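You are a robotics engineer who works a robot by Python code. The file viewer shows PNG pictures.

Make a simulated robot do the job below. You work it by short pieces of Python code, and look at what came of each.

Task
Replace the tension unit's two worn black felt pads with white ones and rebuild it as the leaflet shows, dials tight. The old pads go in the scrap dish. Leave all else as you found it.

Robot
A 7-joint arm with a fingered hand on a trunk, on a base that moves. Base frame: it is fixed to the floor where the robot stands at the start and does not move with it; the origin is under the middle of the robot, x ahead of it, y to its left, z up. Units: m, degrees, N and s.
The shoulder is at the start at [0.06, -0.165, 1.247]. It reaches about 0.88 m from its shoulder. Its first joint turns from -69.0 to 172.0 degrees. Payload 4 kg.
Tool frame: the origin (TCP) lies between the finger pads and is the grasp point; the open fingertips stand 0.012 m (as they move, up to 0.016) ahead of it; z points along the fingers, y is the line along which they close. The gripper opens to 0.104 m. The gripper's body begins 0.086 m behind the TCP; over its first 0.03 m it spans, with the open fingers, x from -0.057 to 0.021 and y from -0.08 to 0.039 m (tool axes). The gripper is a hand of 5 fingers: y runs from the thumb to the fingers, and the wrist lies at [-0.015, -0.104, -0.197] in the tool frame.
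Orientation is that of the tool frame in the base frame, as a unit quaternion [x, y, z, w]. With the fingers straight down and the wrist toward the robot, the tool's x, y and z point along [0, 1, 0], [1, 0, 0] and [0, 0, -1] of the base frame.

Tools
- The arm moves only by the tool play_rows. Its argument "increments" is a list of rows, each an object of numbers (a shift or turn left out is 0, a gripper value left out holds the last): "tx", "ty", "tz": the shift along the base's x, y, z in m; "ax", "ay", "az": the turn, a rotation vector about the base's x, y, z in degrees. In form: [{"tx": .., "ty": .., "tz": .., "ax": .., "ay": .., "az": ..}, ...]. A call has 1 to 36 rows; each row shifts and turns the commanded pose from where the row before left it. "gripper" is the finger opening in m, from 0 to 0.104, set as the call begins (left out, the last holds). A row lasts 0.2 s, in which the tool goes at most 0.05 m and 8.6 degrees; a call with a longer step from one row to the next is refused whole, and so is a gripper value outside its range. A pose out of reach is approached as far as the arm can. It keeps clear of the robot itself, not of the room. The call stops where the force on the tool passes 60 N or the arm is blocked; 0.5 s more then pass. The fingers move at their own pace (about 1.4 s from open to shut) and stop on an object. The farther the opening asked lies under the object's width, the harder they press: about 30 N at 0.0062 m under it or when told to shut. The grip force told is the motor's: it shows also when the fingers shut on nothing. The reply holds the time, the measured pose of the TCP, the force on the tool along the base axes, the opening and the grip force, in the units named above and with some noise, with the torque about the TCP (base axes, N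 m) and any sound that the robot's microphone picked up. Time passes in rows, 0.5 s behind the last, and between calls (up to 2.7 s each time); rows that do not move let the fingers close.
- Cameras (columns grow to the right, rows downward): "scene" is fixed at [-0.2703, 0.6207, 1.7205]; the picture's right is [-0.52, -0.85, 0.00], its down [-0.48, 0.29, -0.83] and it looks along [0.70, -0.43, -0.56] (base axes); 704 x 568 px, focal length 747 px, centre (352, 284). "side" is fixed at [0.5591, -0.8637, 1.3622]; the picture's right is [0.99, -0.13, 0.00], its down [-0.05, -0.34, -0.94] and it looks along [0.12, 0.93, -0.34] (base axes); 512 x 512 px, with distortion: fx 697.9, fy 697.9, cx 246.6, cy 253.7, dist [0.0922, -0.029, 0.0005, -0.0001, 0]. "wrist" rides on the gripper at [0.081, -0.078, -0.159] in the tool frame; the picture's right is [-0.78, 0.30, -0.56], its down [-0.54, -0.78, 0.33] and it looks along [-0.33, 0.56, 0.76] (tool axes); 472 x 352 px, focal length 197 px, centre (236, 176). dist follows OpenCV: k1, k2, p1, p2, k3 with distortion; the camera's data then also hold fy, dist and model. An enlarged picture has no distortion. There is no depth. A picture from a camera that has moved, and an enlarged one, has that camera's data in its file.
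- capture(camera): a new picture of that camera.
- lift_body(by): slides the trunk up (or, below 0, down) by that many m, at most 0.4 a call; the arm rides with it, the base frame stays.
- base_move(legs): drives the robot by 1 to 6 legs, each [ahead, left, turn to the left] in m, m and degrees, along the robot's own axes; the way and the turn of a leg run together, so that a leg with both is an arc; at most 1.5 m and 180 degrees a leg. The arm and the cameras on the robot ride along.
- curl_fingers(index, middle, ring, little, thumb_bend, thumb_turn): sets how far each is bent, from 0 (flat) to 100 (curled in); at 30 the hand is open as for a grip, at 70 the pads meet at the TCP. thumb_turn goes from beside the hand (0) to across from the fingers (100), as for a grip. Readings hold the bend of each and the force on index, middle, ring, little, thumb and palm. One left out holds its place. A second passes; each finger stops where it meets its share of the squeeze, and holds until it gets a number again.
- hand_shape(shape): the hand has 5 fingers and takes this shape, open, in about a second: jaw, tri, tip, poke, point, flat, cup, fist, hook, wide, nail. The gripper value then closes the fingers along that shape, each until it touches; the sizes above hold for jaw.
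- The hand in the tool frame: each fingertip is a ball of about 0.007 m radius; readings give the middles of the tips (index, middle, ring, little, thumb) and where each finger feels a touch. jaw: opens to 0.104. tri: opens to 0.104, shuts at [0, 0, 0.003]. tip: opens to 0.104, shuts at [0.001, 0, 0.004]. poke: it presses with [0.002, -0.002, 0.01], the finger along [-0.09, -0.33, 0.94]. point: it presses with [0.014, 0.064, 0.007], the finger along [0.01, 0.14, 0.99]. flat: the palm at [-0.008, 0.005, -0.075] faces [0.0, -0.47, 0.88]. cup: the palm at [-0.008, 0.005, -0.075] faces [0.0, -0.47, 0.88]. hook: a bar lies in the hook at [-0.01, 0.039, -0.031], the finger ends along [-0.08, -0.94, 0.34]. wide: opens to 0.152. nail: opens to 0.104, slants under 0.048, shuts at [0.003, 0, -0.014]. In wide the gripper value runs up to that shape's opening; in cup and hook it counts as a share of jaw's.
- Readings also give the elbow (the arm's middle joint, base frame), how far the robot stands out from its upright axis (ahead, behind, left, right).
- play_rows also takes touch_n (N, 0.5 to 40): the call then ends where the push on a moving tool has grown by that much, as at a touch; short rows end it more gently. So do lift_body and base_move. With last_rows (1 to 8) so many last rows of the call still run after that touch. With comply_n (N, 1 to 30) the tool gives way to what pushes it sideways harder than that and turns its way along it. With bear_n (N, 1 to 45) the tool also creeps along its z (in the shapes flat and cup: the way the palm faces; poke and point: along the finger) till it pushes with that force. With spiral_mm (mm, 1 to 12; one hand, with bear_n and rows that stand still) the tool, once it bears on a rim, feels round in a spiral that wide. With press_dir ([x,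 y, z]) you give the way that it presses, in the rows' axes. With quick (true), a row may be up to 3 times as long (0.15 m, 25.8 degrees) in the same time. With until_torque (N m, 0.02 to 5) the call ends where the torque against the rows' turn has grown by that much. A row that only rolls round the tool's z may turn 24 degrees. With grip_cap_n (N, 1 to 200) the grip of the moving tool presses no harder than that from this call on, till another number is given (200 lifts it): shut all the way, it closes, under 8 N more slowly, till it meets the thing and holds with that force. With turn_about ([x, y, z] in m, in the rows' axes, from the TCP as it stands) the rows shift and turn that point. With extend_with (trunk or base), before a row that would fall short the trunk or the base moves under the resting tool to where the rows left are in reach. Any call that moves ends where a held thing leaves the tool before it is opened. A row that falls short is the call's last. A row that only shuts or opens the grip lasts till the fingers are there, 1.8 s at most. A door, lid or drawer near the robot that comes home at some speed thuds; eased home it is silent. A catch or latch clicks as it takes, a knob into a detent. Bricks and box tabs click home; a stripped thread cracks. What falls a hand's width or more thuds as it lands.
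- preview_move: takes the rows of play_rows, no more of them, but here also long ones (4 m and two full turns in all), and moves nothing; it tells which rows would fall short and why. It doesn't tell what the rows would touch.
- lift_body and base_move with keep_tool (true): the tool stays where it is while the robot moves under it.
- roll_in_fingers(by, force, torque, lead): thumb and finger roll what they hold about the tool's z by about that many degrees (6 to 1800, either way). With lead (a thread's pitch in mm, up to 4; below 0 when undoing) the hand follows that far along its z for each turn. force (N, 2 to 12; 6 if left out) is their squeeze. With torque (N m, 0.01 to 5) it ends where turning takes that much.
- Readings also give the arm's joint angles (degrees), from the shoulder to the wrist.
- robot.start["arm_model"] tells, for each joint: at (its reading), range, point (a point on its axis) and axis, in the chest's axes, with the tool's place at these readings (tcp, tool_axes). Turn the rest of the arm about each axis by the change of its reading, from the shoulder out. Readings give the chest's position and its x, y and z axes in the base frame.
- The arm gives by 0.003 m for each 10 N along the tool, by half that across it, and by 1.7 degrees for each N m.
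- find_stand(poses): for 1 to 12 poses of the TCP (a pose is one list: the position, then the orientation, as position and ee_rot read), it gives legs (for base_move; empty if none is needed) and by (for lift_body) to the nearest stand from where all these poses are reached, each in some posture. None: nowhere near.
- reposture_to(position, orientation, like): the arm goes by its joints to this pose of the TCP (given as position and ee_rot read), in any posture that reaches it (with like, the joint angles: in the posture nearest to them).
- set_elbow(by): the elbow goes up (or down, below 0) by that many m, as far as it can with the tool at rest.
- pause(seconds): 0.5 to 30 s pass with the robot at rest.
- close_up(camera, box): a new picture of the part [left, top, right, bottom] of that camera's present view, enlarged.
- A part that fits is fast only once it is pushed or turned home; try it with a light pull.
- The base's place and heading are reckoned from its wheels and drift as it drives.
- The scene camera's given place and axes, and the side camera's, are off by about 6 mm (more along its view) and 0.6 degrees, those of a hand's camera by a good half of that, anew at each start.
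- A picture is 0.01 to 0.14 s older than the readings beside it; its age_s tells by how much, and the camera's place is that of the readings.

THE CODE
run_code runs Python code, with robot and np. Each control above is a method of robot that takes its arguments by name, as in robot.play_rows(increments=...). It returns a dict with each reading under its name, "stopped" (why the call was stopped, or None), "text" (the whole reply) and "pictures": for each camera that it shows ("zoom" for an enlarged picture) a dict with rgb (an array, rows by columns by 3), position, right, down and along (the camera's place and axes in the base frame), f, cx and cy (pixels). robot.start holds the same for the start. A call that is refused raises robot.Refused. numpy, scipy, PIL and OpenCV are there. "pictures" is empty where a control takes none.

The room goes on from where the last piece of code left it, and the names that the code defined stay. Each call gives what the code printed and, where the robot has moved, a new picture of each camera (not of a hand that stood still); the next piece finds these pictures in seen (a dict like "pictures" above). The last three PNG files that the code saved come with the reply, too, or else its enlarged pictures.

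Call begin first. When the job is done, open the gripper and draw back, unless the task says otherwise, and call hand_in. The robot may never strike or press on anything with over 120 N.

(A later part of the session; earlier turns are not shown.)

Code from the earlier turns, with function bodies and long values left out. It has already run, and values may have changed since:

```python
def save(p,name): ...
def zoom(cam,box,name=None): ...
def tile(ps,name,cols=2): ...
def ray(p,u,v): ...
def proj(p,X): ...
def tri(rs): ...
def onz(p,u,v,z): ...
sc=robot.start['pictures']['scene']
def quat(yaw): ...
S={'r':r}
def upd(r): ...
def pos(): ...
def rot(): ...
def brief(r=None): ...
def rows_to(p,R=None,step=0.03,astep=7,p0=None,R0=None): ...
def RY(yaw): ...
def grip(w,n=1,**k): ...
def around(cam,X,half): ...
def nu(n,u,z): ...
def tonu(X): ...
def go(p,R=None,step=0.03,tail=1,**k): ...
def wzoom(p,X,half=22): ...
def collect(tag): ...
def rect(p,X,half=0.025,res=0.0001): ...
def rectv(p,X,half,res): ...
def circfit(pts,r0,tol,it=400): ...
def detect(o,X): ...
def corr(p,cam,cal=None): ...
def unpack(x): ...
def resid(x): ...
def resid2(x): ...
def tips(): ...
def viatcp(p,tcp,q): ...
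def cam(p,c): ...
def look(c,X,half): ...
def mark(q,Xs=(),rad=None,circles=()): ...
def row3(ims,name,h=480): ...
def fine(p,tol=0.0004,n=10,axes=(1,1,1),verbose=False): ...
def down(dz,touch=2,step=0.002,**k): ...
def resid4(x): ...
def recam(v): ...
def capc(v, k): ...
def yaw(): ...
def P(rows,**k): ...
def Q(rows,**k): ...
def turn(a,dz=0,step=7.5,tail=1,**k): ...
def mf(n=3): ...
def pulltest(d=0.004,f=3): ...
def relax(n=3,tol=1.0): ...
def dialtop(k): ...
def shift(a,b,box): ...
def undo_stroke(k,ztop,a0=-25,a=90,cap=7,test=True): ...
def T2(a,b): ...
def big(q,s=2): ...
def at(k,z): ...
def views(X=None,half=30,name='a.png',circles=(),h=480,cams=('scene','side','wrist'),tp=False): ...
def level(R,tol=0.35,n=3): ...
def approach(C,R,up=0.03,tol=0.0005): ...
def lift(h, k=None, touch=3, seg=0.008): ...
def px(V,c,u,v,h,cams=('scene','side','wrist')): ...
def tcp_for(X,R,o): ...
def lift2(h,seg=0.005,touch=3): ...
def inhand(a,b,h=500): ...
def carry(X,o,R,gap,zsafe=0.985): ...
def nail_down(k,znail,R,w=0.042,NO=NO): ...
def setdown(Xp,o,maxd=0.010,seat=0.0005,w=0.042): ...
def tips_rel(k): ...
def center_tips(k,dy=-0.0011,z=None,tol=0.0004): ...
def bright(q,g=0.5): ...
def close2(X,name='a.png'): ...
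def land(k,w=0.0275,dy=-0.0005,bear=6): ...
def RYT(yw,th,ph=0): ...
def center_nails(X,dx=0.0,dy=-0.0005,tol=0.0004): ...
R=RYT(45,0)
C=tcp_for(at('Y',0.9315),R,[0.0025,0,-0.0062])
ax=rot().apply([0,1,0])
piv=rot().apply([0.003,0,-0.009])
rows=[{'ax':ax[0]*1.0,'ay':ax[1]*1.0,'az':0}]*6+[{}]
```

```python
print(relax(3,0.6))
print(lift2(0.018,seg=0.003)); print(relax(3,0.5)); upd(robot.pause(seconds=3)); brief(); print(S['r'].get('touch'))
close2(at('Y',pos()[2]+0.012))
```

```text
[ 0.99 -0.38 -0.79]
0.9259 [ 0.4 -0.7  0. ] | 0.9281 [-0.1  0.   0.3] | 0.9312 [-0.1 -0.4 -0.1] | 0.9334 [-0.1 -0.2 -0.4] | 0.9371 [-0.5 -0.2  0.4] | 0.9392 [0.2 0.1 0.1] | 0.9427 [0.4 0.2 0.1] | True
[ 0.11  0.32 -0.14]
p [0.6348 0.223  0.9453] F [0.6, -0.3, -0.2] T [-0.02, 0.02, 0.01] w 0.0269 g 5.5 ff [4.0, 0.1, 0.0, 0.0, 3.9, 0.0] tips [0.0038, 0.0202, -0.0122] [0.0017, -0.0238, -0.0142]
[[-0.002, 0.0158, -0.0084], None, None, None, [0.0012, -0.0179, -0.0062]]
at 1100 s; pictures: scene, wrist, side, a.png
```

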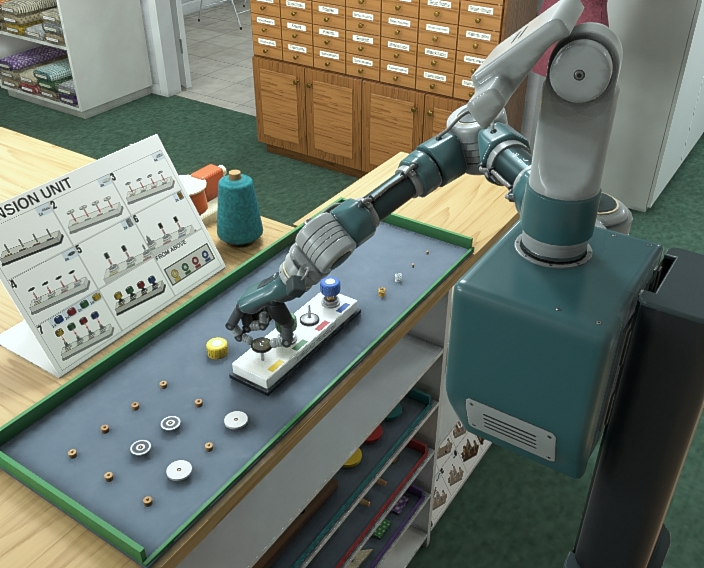

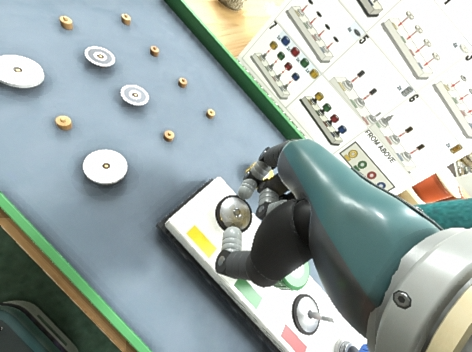

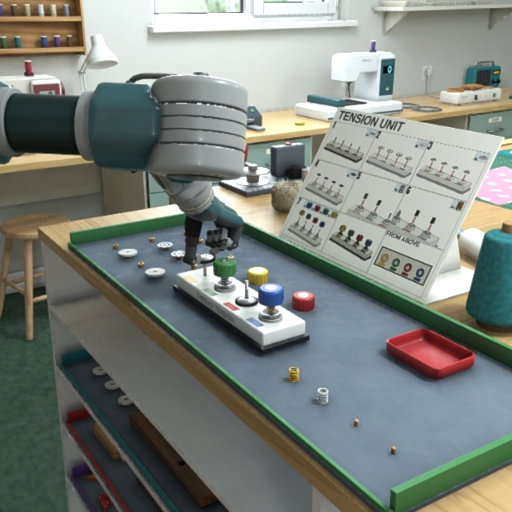

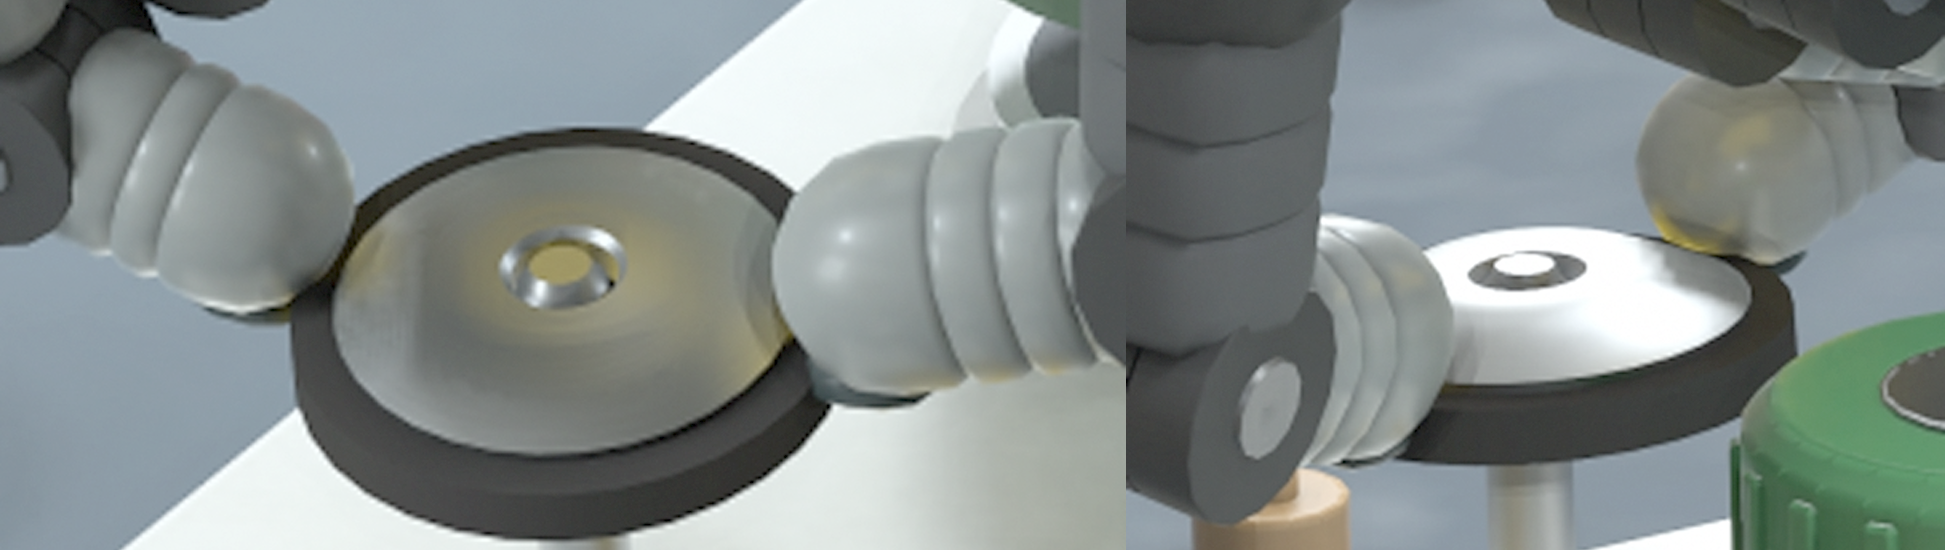

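```python
print(lift2(0.012,seg=0.003)); upd(robot.pause(seconds=3)); brief(); print(S['r'].get('touch'))
close2(at('Y',pos()[2]+0.010))
scc=corr(sc,'scene')
print([tonu(onz(scc,u,v,0.905)) for u,v in ((292,251),(318,233),(346,241),(322,262))])
```

```text
0.9453 [-0.2 -0.  -0.2] | 0.9477 [-0.5 -0.1 -0.2] | 0.9513 [-0.1 -0.  -0.4] | 0.9535 [0.3 0.3 0.1] | 0.9574 [-0.1 -0.1  0.5] | True
p [0.637  0.2242 0.9603] F [1.1, -1.0, 0.7] T [-0.01, 0.03, -0.03] w 0.0276 g 5.2 ff [4.8, 0.0, 0.0, 0.1, 4.9, 0.0] tips [0.0037, 0.0202, -0.0124] [0.0018, -0.023, -0.0141]
[[-0.0025, 0.0159, -0.0085], None, None, None, [0.0, -0.017, -0.0074]]
[array([ 0.8551, -0.3994,  0.905 ]), array([ 0.8517, -0.4916,  0.905 ]), array([ 0.7803, -0.4945,  0.905 ]), array([ 0.7762, -0.3962,  0.905 ])]
at 1113 s; pictures: scene, wrist, side, a.png
```

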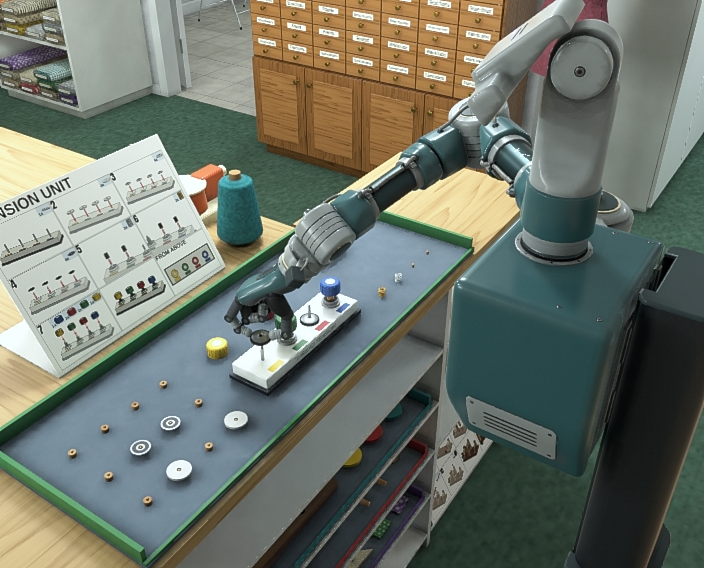

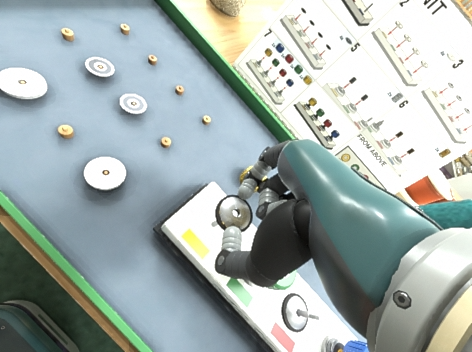

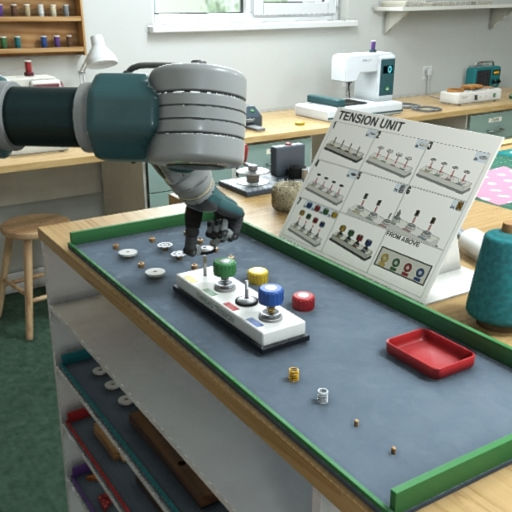

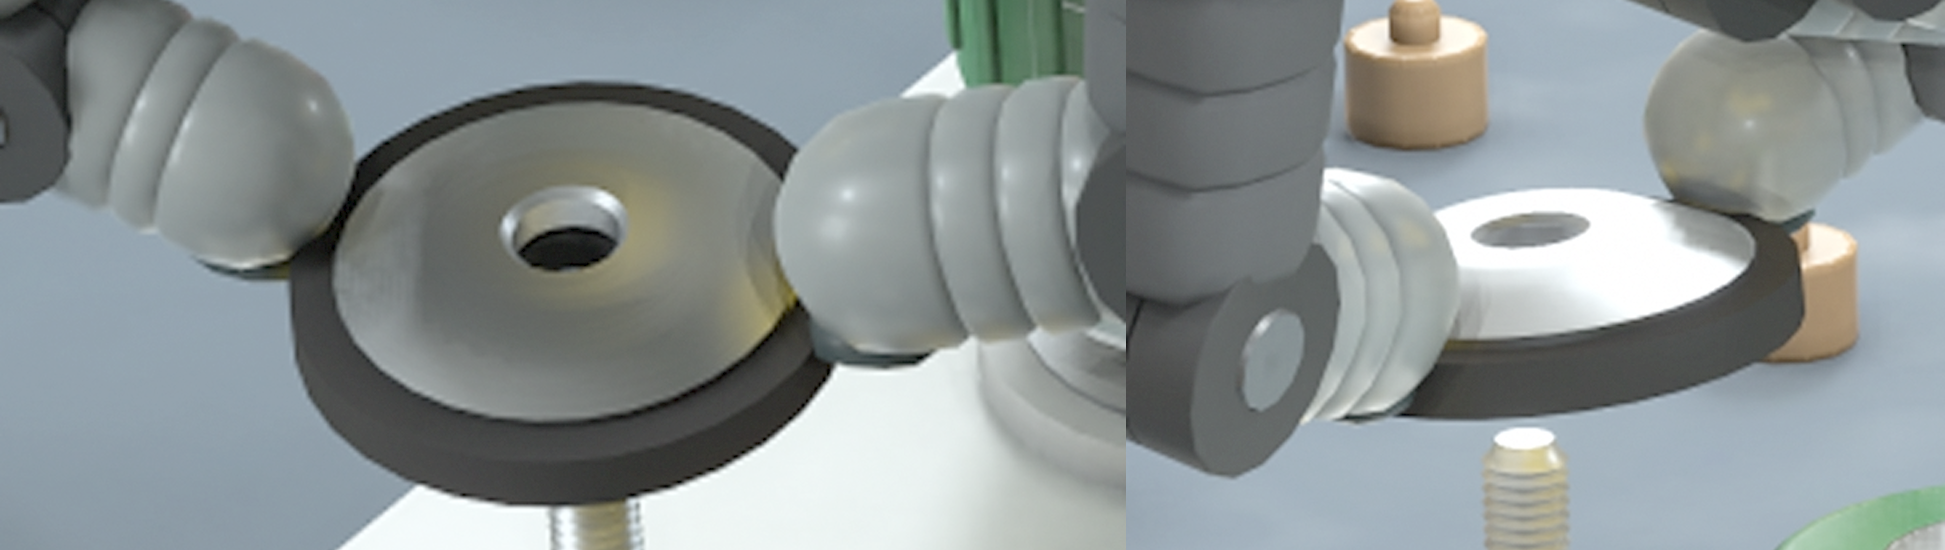

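```python
def smooth(p,R=None,n=30,tail=1,**k):
    d=np.array(p)-pos(); a=np.zeros(3) if R is None else (R*rot().inv()).as_rotvec(degrees=True)
    s=np.diff((1-np.cos(np.linspace(0,np.pi,n+1)))/2)
    return P([dict(tx=d[0]*x,ty=d[1]*x,tz=d[2]*x,ax=a[0]*x,ay=a[1]*x,az=a[2]*x) for x in s]+[{}]*tail,**k)
w0=look('wrist',pos()+[0,0,0.01],24)
WK=nu(0.70,-0.375,0.888)
smooth(np.r_[pos()[:2],0.982],n=5,tail=0)
R=RYT(-5,-8)
smooth(np.r_[WK[:2],0.982],R,n=24,tail=0)
smooth(np.r_[WK[:2],0.892],R,n=12)
brief(); w1=look('wrist',pos()+[0,0,0.01],24); row3([w0,w1],'b.png',352)
close2(pos()+[0,0,0.008])
```

```text
p [ 0.7906 -0.0436  0.8919] F [0.1, 0.1, -0.4] T [0.0, 0.0, -0.01] w 0.0274 g 4.8 ff [5.1, 0.0, 0.0, 0.0, 5.1, 0.0] tips [0.0037, 0.0202, -0.0124] [0.0022, -0.0228, -0.0148]
at 1122 s; pictures: scene, wrist, side, b.png, a.png
```

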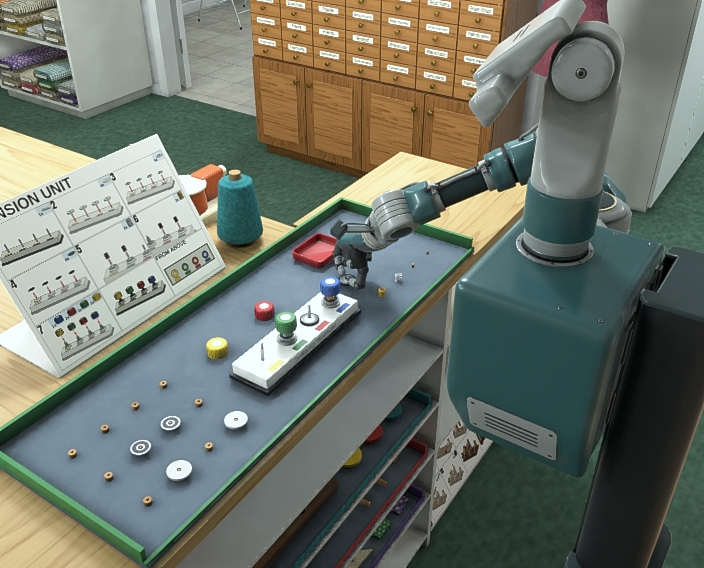

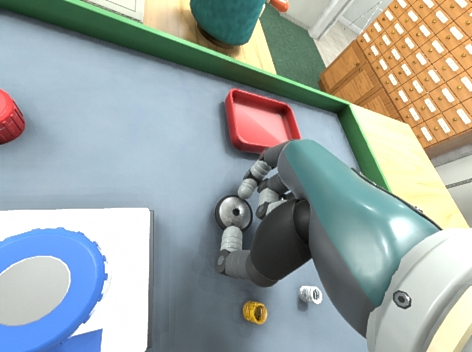

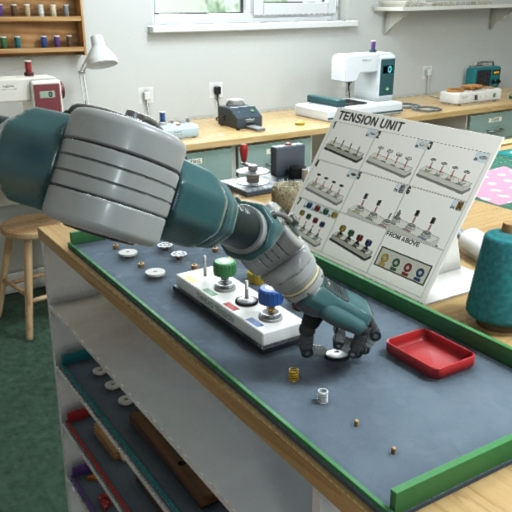

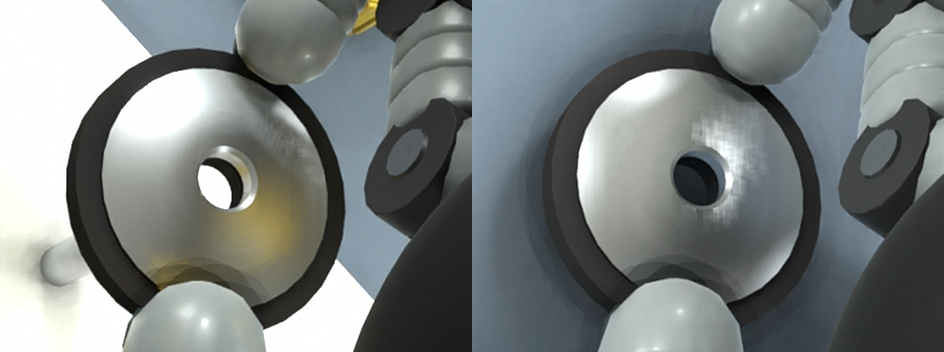

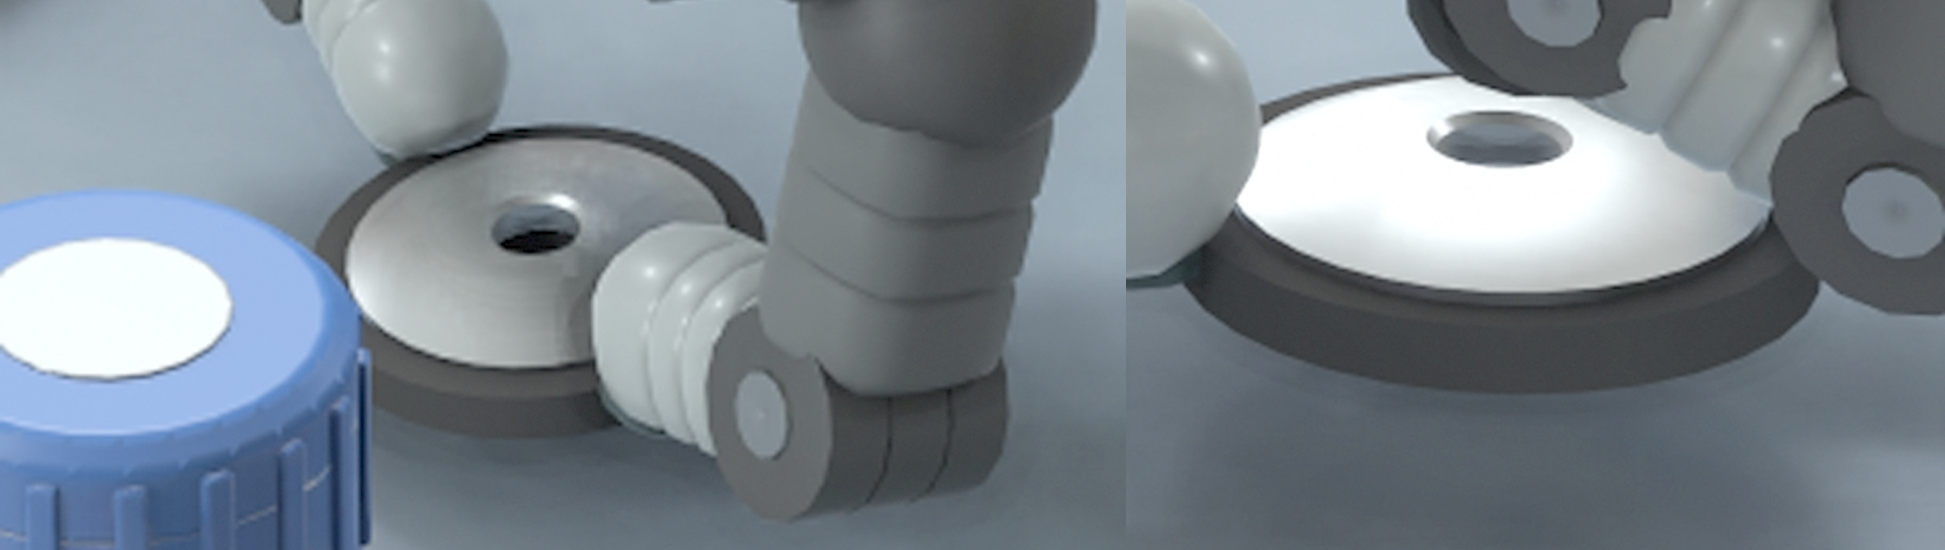

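```python
r=down(0.016,1.5,0.001); brief(); r=P([{}]*3,bear_n=2); brief(); print(S['r'].get('touch'))
grip(0.040,2); P([{'tz':0.003}]*5+[{}]); go(pos()+[0,0,0.015],RYT(-5,0),step=0.005)
V=views(WK+[0,0,0.004],half=22,h=500)
```

```text
STOPPED: stopped in row 13: the force on the tool changed by as much as was asked; the commanded pose now lies on the row's line, as far along as the tool got
p [ 0.7921 -0.0434  0.8813] F [0.4, 0.0, 0.0] T [-0.02, -0.03, 0.01] w 0.0281 g 5.0 ff [5.7, 0.1, 0.1, 0.0, 5.4, 0.1] tips [0.0032, 0.0209, -0.014] [0.0031, -0.0232, -0.0146]
p [ 0.7919 -0.0429  0.8812] F [1.1, 0.5, 3.7] T [0.0, 0.04, -0.01] w 0.028 g 5.5 ff [7.0, 0.0, 0.1, 0.0, 4.8, 0.1] tips [0.0032, 0.0209, -0.014] [0.0015, -0.0229, -0.0154]
[[-0.0009, 0.0158, -0.0082], None, None, None, [-0.002, -0.0164, -0.0078]]
at 1130 s; pictures: scene, wrist, side, a.png
```

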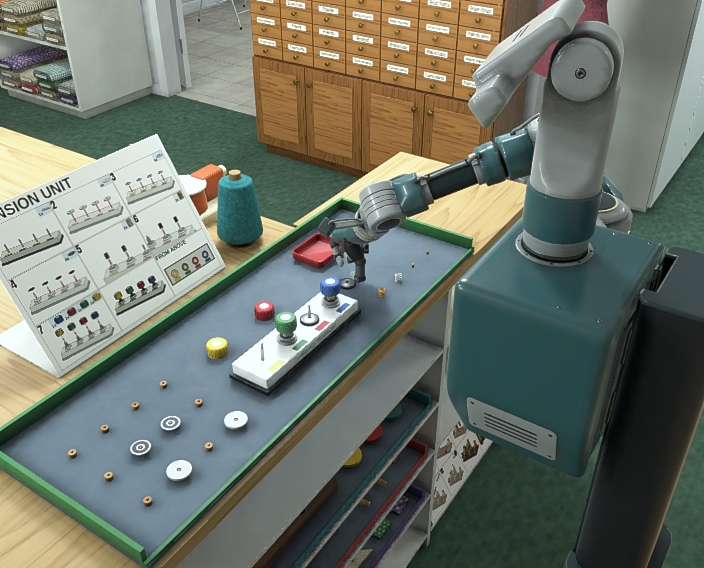

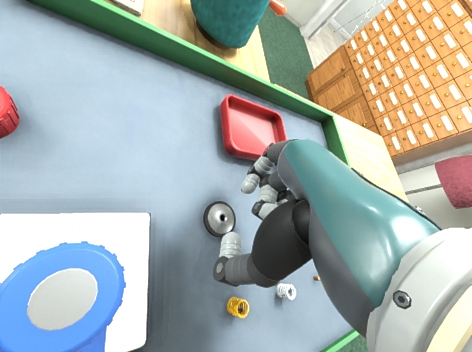

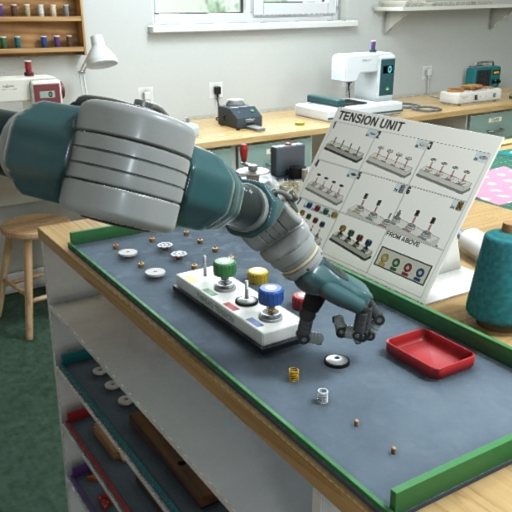

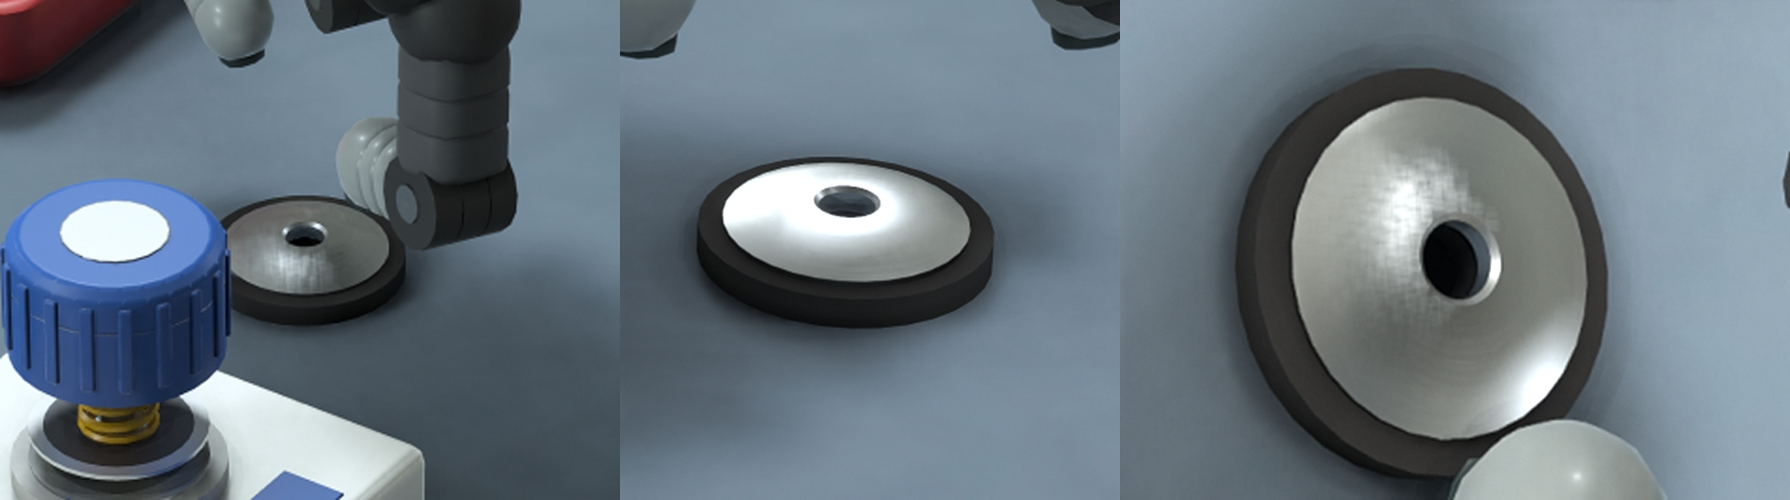

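```python
Xd,e=T2(px(V,'scene',304,233,500),px(V,'side',847,201,500)); print(Xd,e)
def rel(X): return [(rot().inv().apply(t-X)*1000).round(1) for t in tips()]
def thumb_to(X,yt=-0.0216,dx=0.0,tol=0.0004):
    for it in range(2):
        ft=np.array(S['r']['fingertips']); m=(ft[0]+ft[4])/2
        C=np.array(X)-rot().apply([m[0]+dx,ft[4][1]-yt,-0.007]); C[2]=pos()[2]
        e=fine(C,tol=tol,n=8,axes=(1,1,0))
        if np.linalg.norm(e[:2])<tol: break
R=RYT(10,0); grip(0.032,2)
go(tcp_for(np.r_[Xd[:2],0.905],R,[0.002,-0.003,-0.0062]),R,step=0.01); level(R)
go(pos()+[0,0,-0.009],step=0.003); thumb_to(Xd); print(rel(Xd))
r=Q([{'tz':-0.0005}]*20,touch_n=1.2); print(mf()); brief(); print(S['r'].get('touch'),rel(Xd))
V=views(Xd,half=20,h=500,name='b.png')
```

```text
[ 0.7903 -0.0412  0.8972] 0.61
[array([-0.4, 24.5, -6.5]), array([ -0.1, -22.7,  -7.3])]
[0.03 0.06 0.34]
p [ 0.7921 -0.0421  0.8834] F [-0.1, 0.0, 0.2] T [-0.01, -0.01, -0.01] w 0.033 g 0.2 ff [0.0, 0.0, 0.0, 0.1, 0.1, 0.0] tips [0.0015, 0.0228, -0.0143] [0.0018, -0.0244, -0.0151]
None [array([ 0.3, 24.5, -0.5]), array([  0.6, -22.7,  -1.3])]
at 1147 s; pictures: scene, wrist, side, b.png
```

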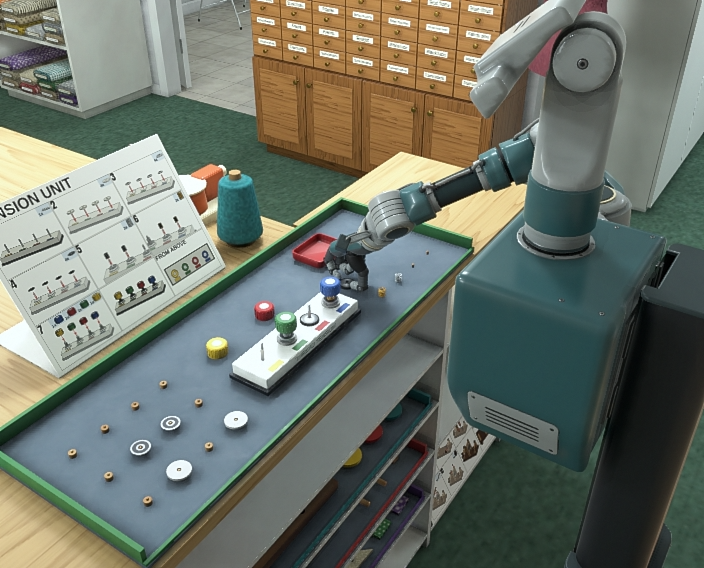

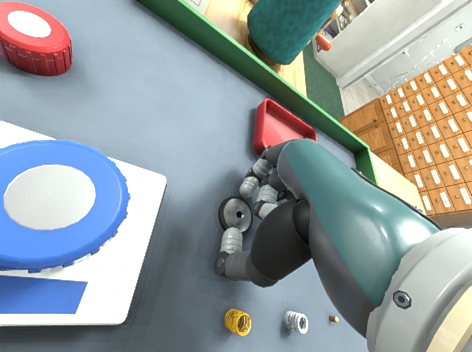

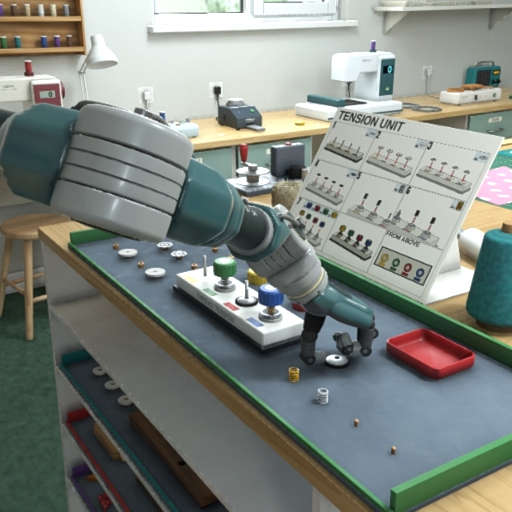

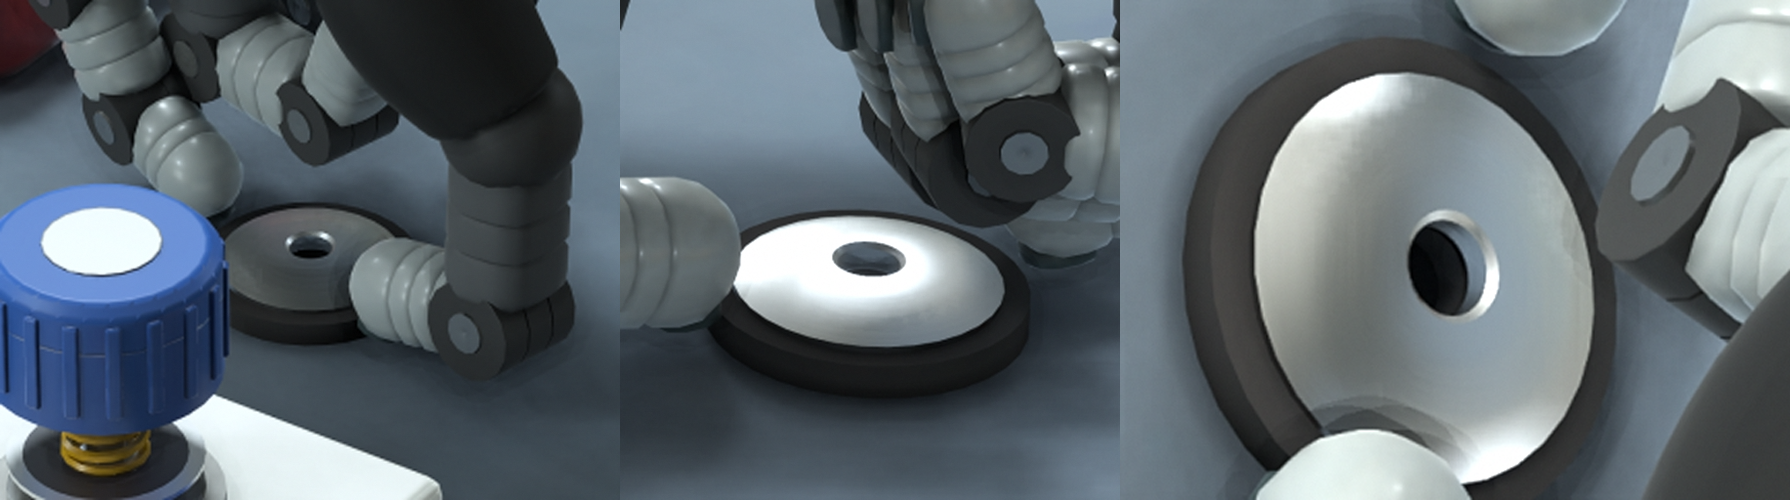

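```python
P([{'tz':0.001}]*3+[{}]); thumb_to(Xd,yt=-0.0215); print(rel(Xd))
r=P([{'tz':-0.0004}]*20,touch_n=2); print(mf()); brief(); print(S['r'].get('touch'),rel(Xd))
V=views(Xd,half=20,h=500,name='b.png')
```

```text
[array([-0.1, 25.8, -4.8]), array([  0.2, -21.4,  -5.6])]
STOPPED: stopped in row 14: the force on the tool changed by as much as was asked; the commanded pose now lies on the row's line, as far along as the tool got
[ 0.45 -0.2   2.47]
p [ 0.7926 -0.0426  0.883 ] F [0.4, -0.7, 1.5] T [-0.02, 0.0, 0.02] w 0.0324 g 0.1 ff [0.0, 0.0, 0.1, 0.1, 1.5, 0.1] tips [0.0015, 0.0228, -0.0143] [0.0018, -0.023, -0.0155]
[None, None, None, None, [-0.0023, -0.0181, -0.0081]] [array([-0.3, 24.9, -0.1]), array([  0. , -20.9,  -1.3])]
at 1157 s; pictures: scene, wrist, side, b.png
```

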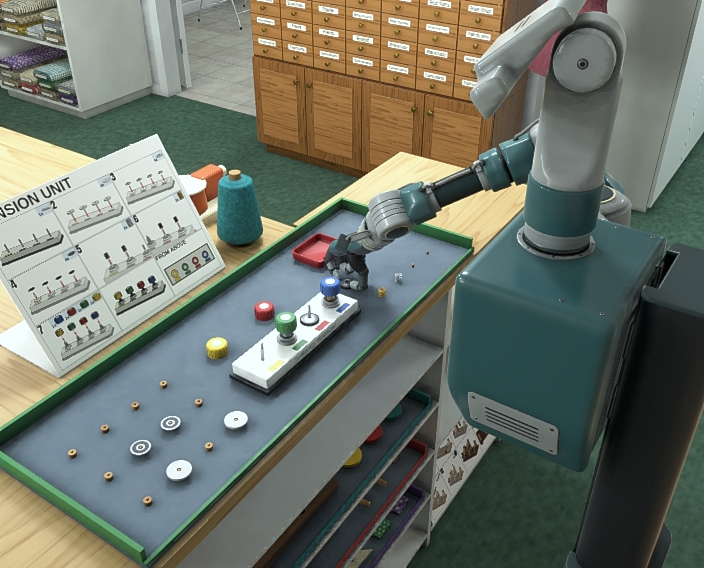

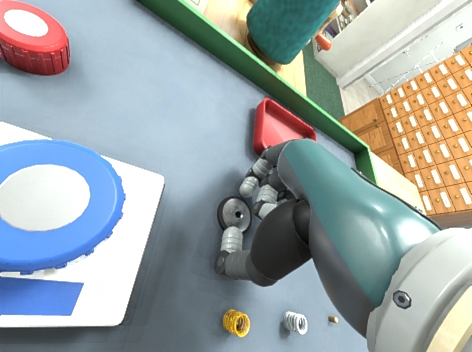

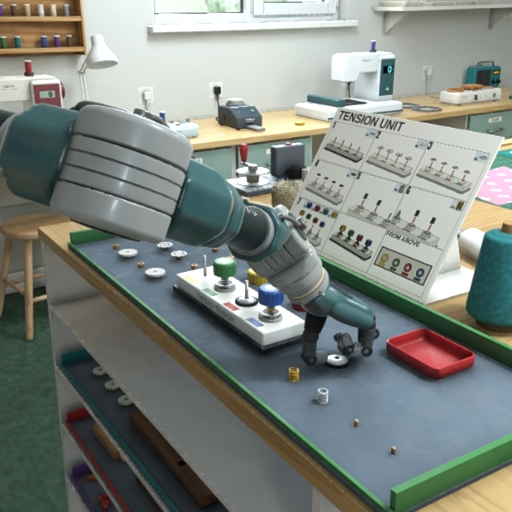

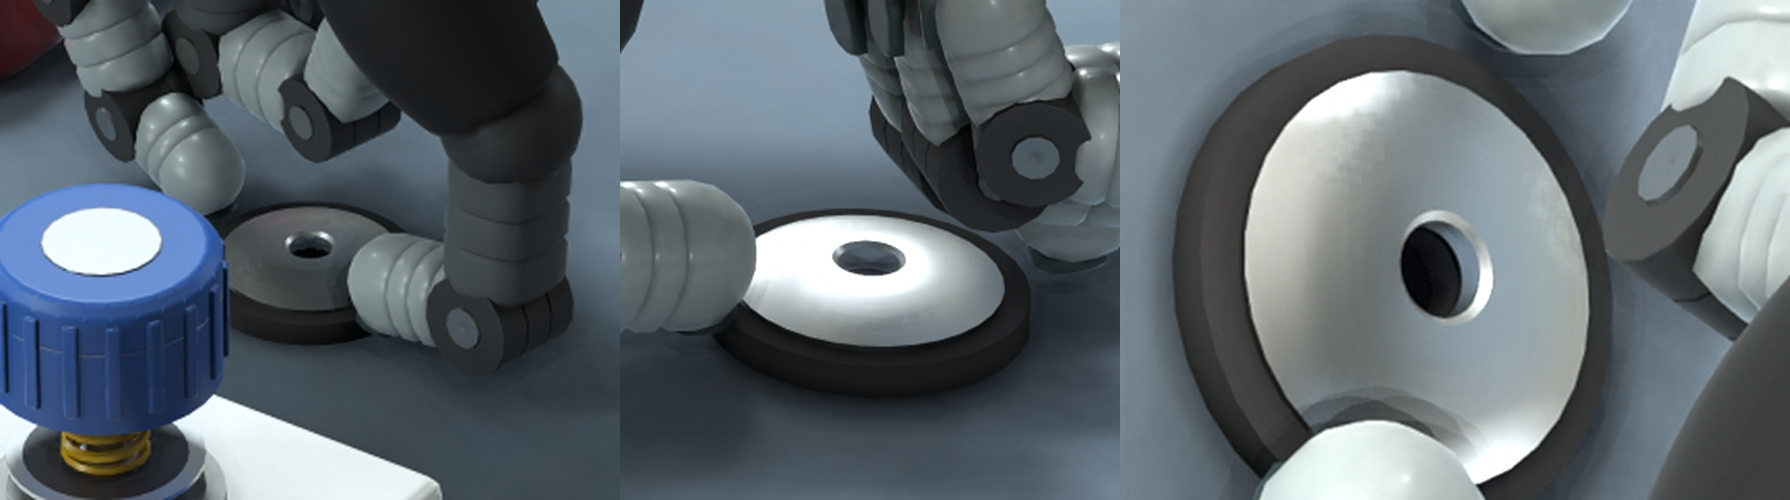

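```python
def push(d,bear=2,step=0.0006):
    y=rot().apply([0,1,0]); y[2]=0; y/=np.linalg.norm(y); n=int(np.ceil(abs(d)/step))
    return P([{'tx':y[0]*d/n,'ty':y[1]*d/n}]*n+[{}],bear_n=bear)
push(0.006); brief(); print(S['r'].get('touch'),rel(Xd))
V=views(Xd,half=22,h=500)
```

```text
p [ 0.7983 -0.0425  0.8832] F [-0.5, 0.4, 2.2] T [-0.01, 0.03, 0.02] w 0.0324 g 0.1 ff [0.0, 0.0, 0.0, 0.0, 2.0, 0.0] tips [0.0015, 0.0228, -0.0143] [0.0024, -0.0235, -0.0145]
[None, None, None, None, [-0.0009, -0.0206, -0.0073]] [array([-1.1, 30.6, -0.3]), array([ -0.2, -15.7,  -0.5])]
at 1159 s; pictures: scene, wrist, side, a.png
```

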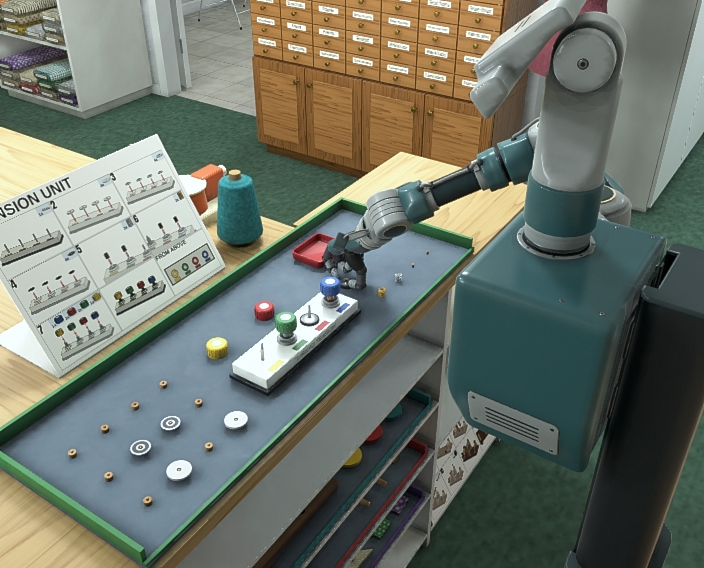

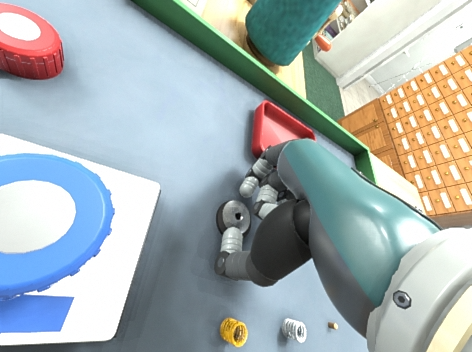

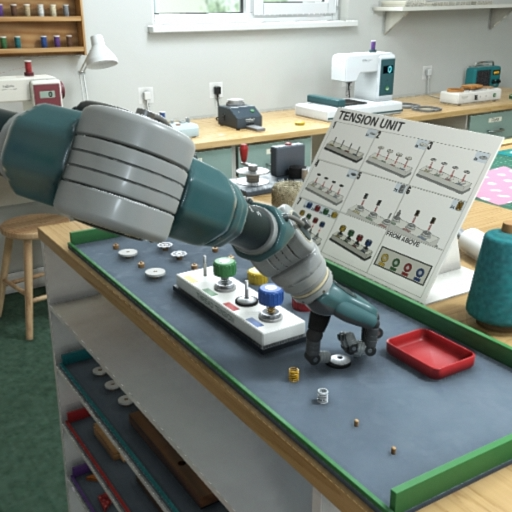

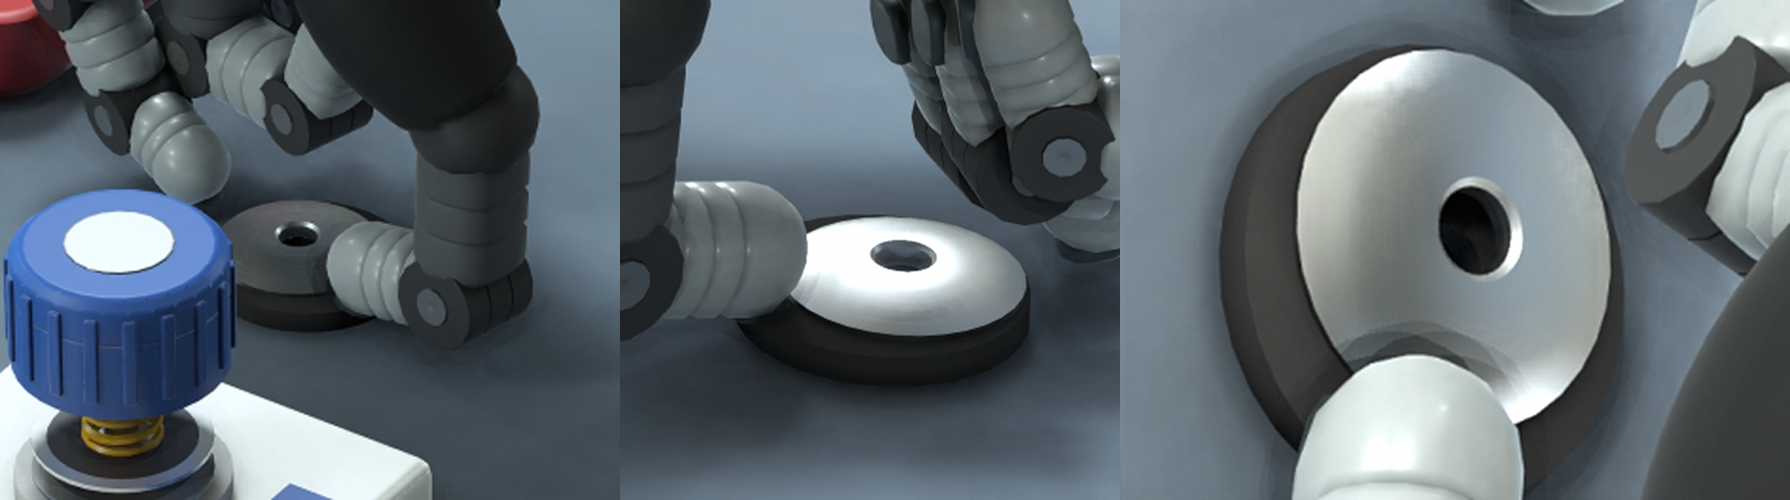

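```python
push(0.008,bear=1.5); brief(); print(S['r'].get('touch'),rel(Xd))
V=views(Xd+0.005*rot().apply([0,1,0]),half=24,h=500)
```

```text
p [ 0.8063 -0.0397  0.8835] F [-0.5, 0.2, -0.8] T [0.04, -0.02, 0.0] w 0.0329 g 0.0 ff [0.0, 0.1, 0.0, 0.0, 0.0, 0.1] tips [0.0015, 0.0228, -0.0143] [0.0024, -0.0235, -0.0145]
None [array([ 0.3, 38.9, -0.7]), array([ 1.2, -7.4, -0.9])]
at 1163 s; pictures: scene, wrist, side, a.png
```

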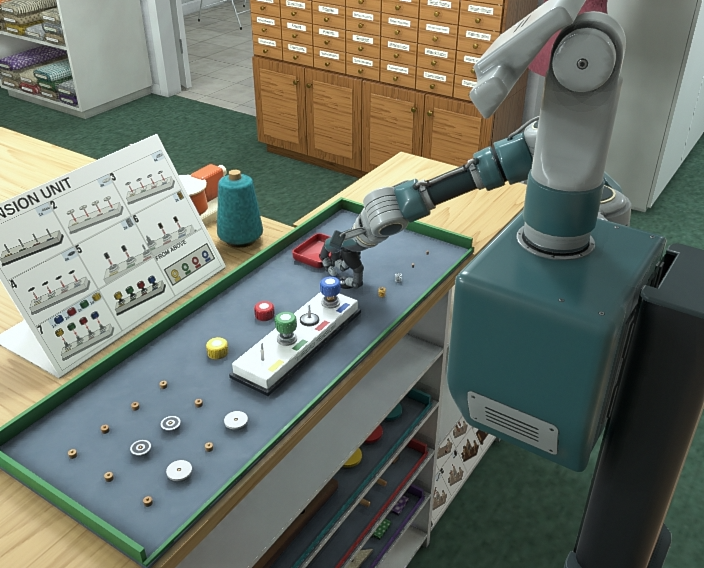

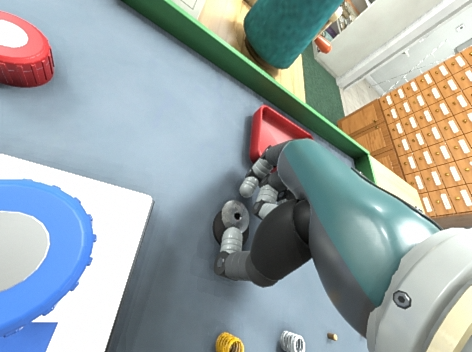

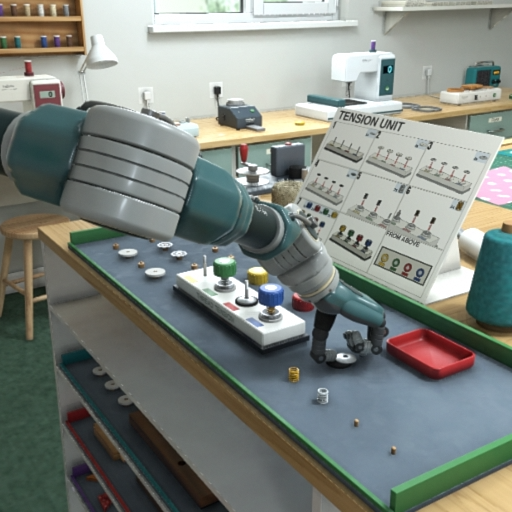

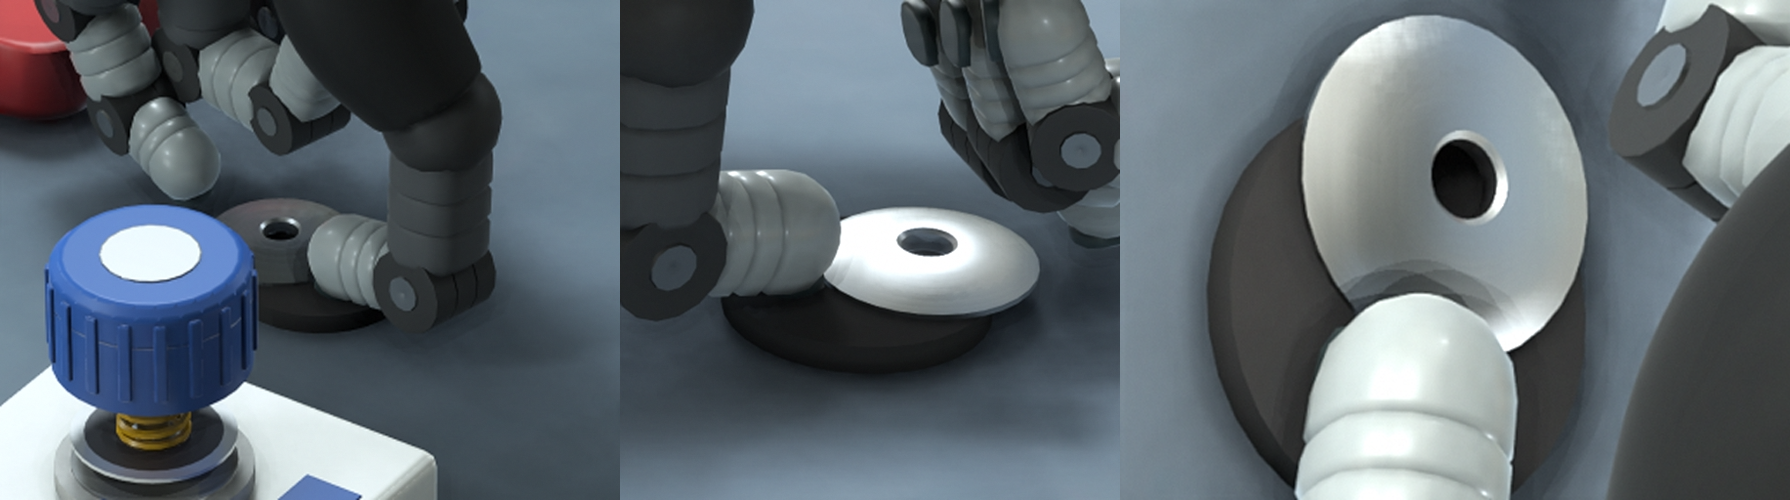

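```python
X1,e=T2(px(V,'scene',279,228,500),px(V,'side',927,242,500)); Xp=onz(*px(V,'side',856,305,500),0.8895); print(X1,e,Xp,np.linalg.norm((X1-Xp)[:2]))
r=P([{}]*3,bear_n=1.5); brief()
push(0.005,bear=1.5,step=0.0005); brief(); print(S['r'].get('touch'),rel(Xd))
V=views(Xd+0.008*rot().apply([0,1,0]),half=24,h=500)
```

```text
[ 0.8031 -0.0388  0.8972] 0.79 [ 0.7929 -0.041   0.8895] 0.0104713062362929
p [ 0.8061 -0.0396  0.8832] F [-0.1, 0.3, 2.5] T [-0.02, 0.08, -0.01] w 0.0328 g 0.1 ff [0.1, 0.0, 0.1, 0.1, 2.5, 0.0] tips [0.0015, 0.0228, -0.0143] [0.0024, -0.0235, -0.0145]
p [ 0.8114 -0.0401  0.8835] F [-0.7, 0.5, 2.8] T [-0.01, 0.06, 0.0] w 0.0323 g 0.1 ff [0.1, 0.0, 0.0, 0.0, 2.0, 0.1] tips [0.0015, 0.0228, -0.0143] [0.0024, -0.0235, -0.0145]
[None, None, None, None, [0.0015, -0.0249, -0.007]] [array([-1. , 43.9, -0.7]), array([-0.1, -2.4, -0.9])]
at 1166 s; pictures: scene, wrist, side, a.png
```

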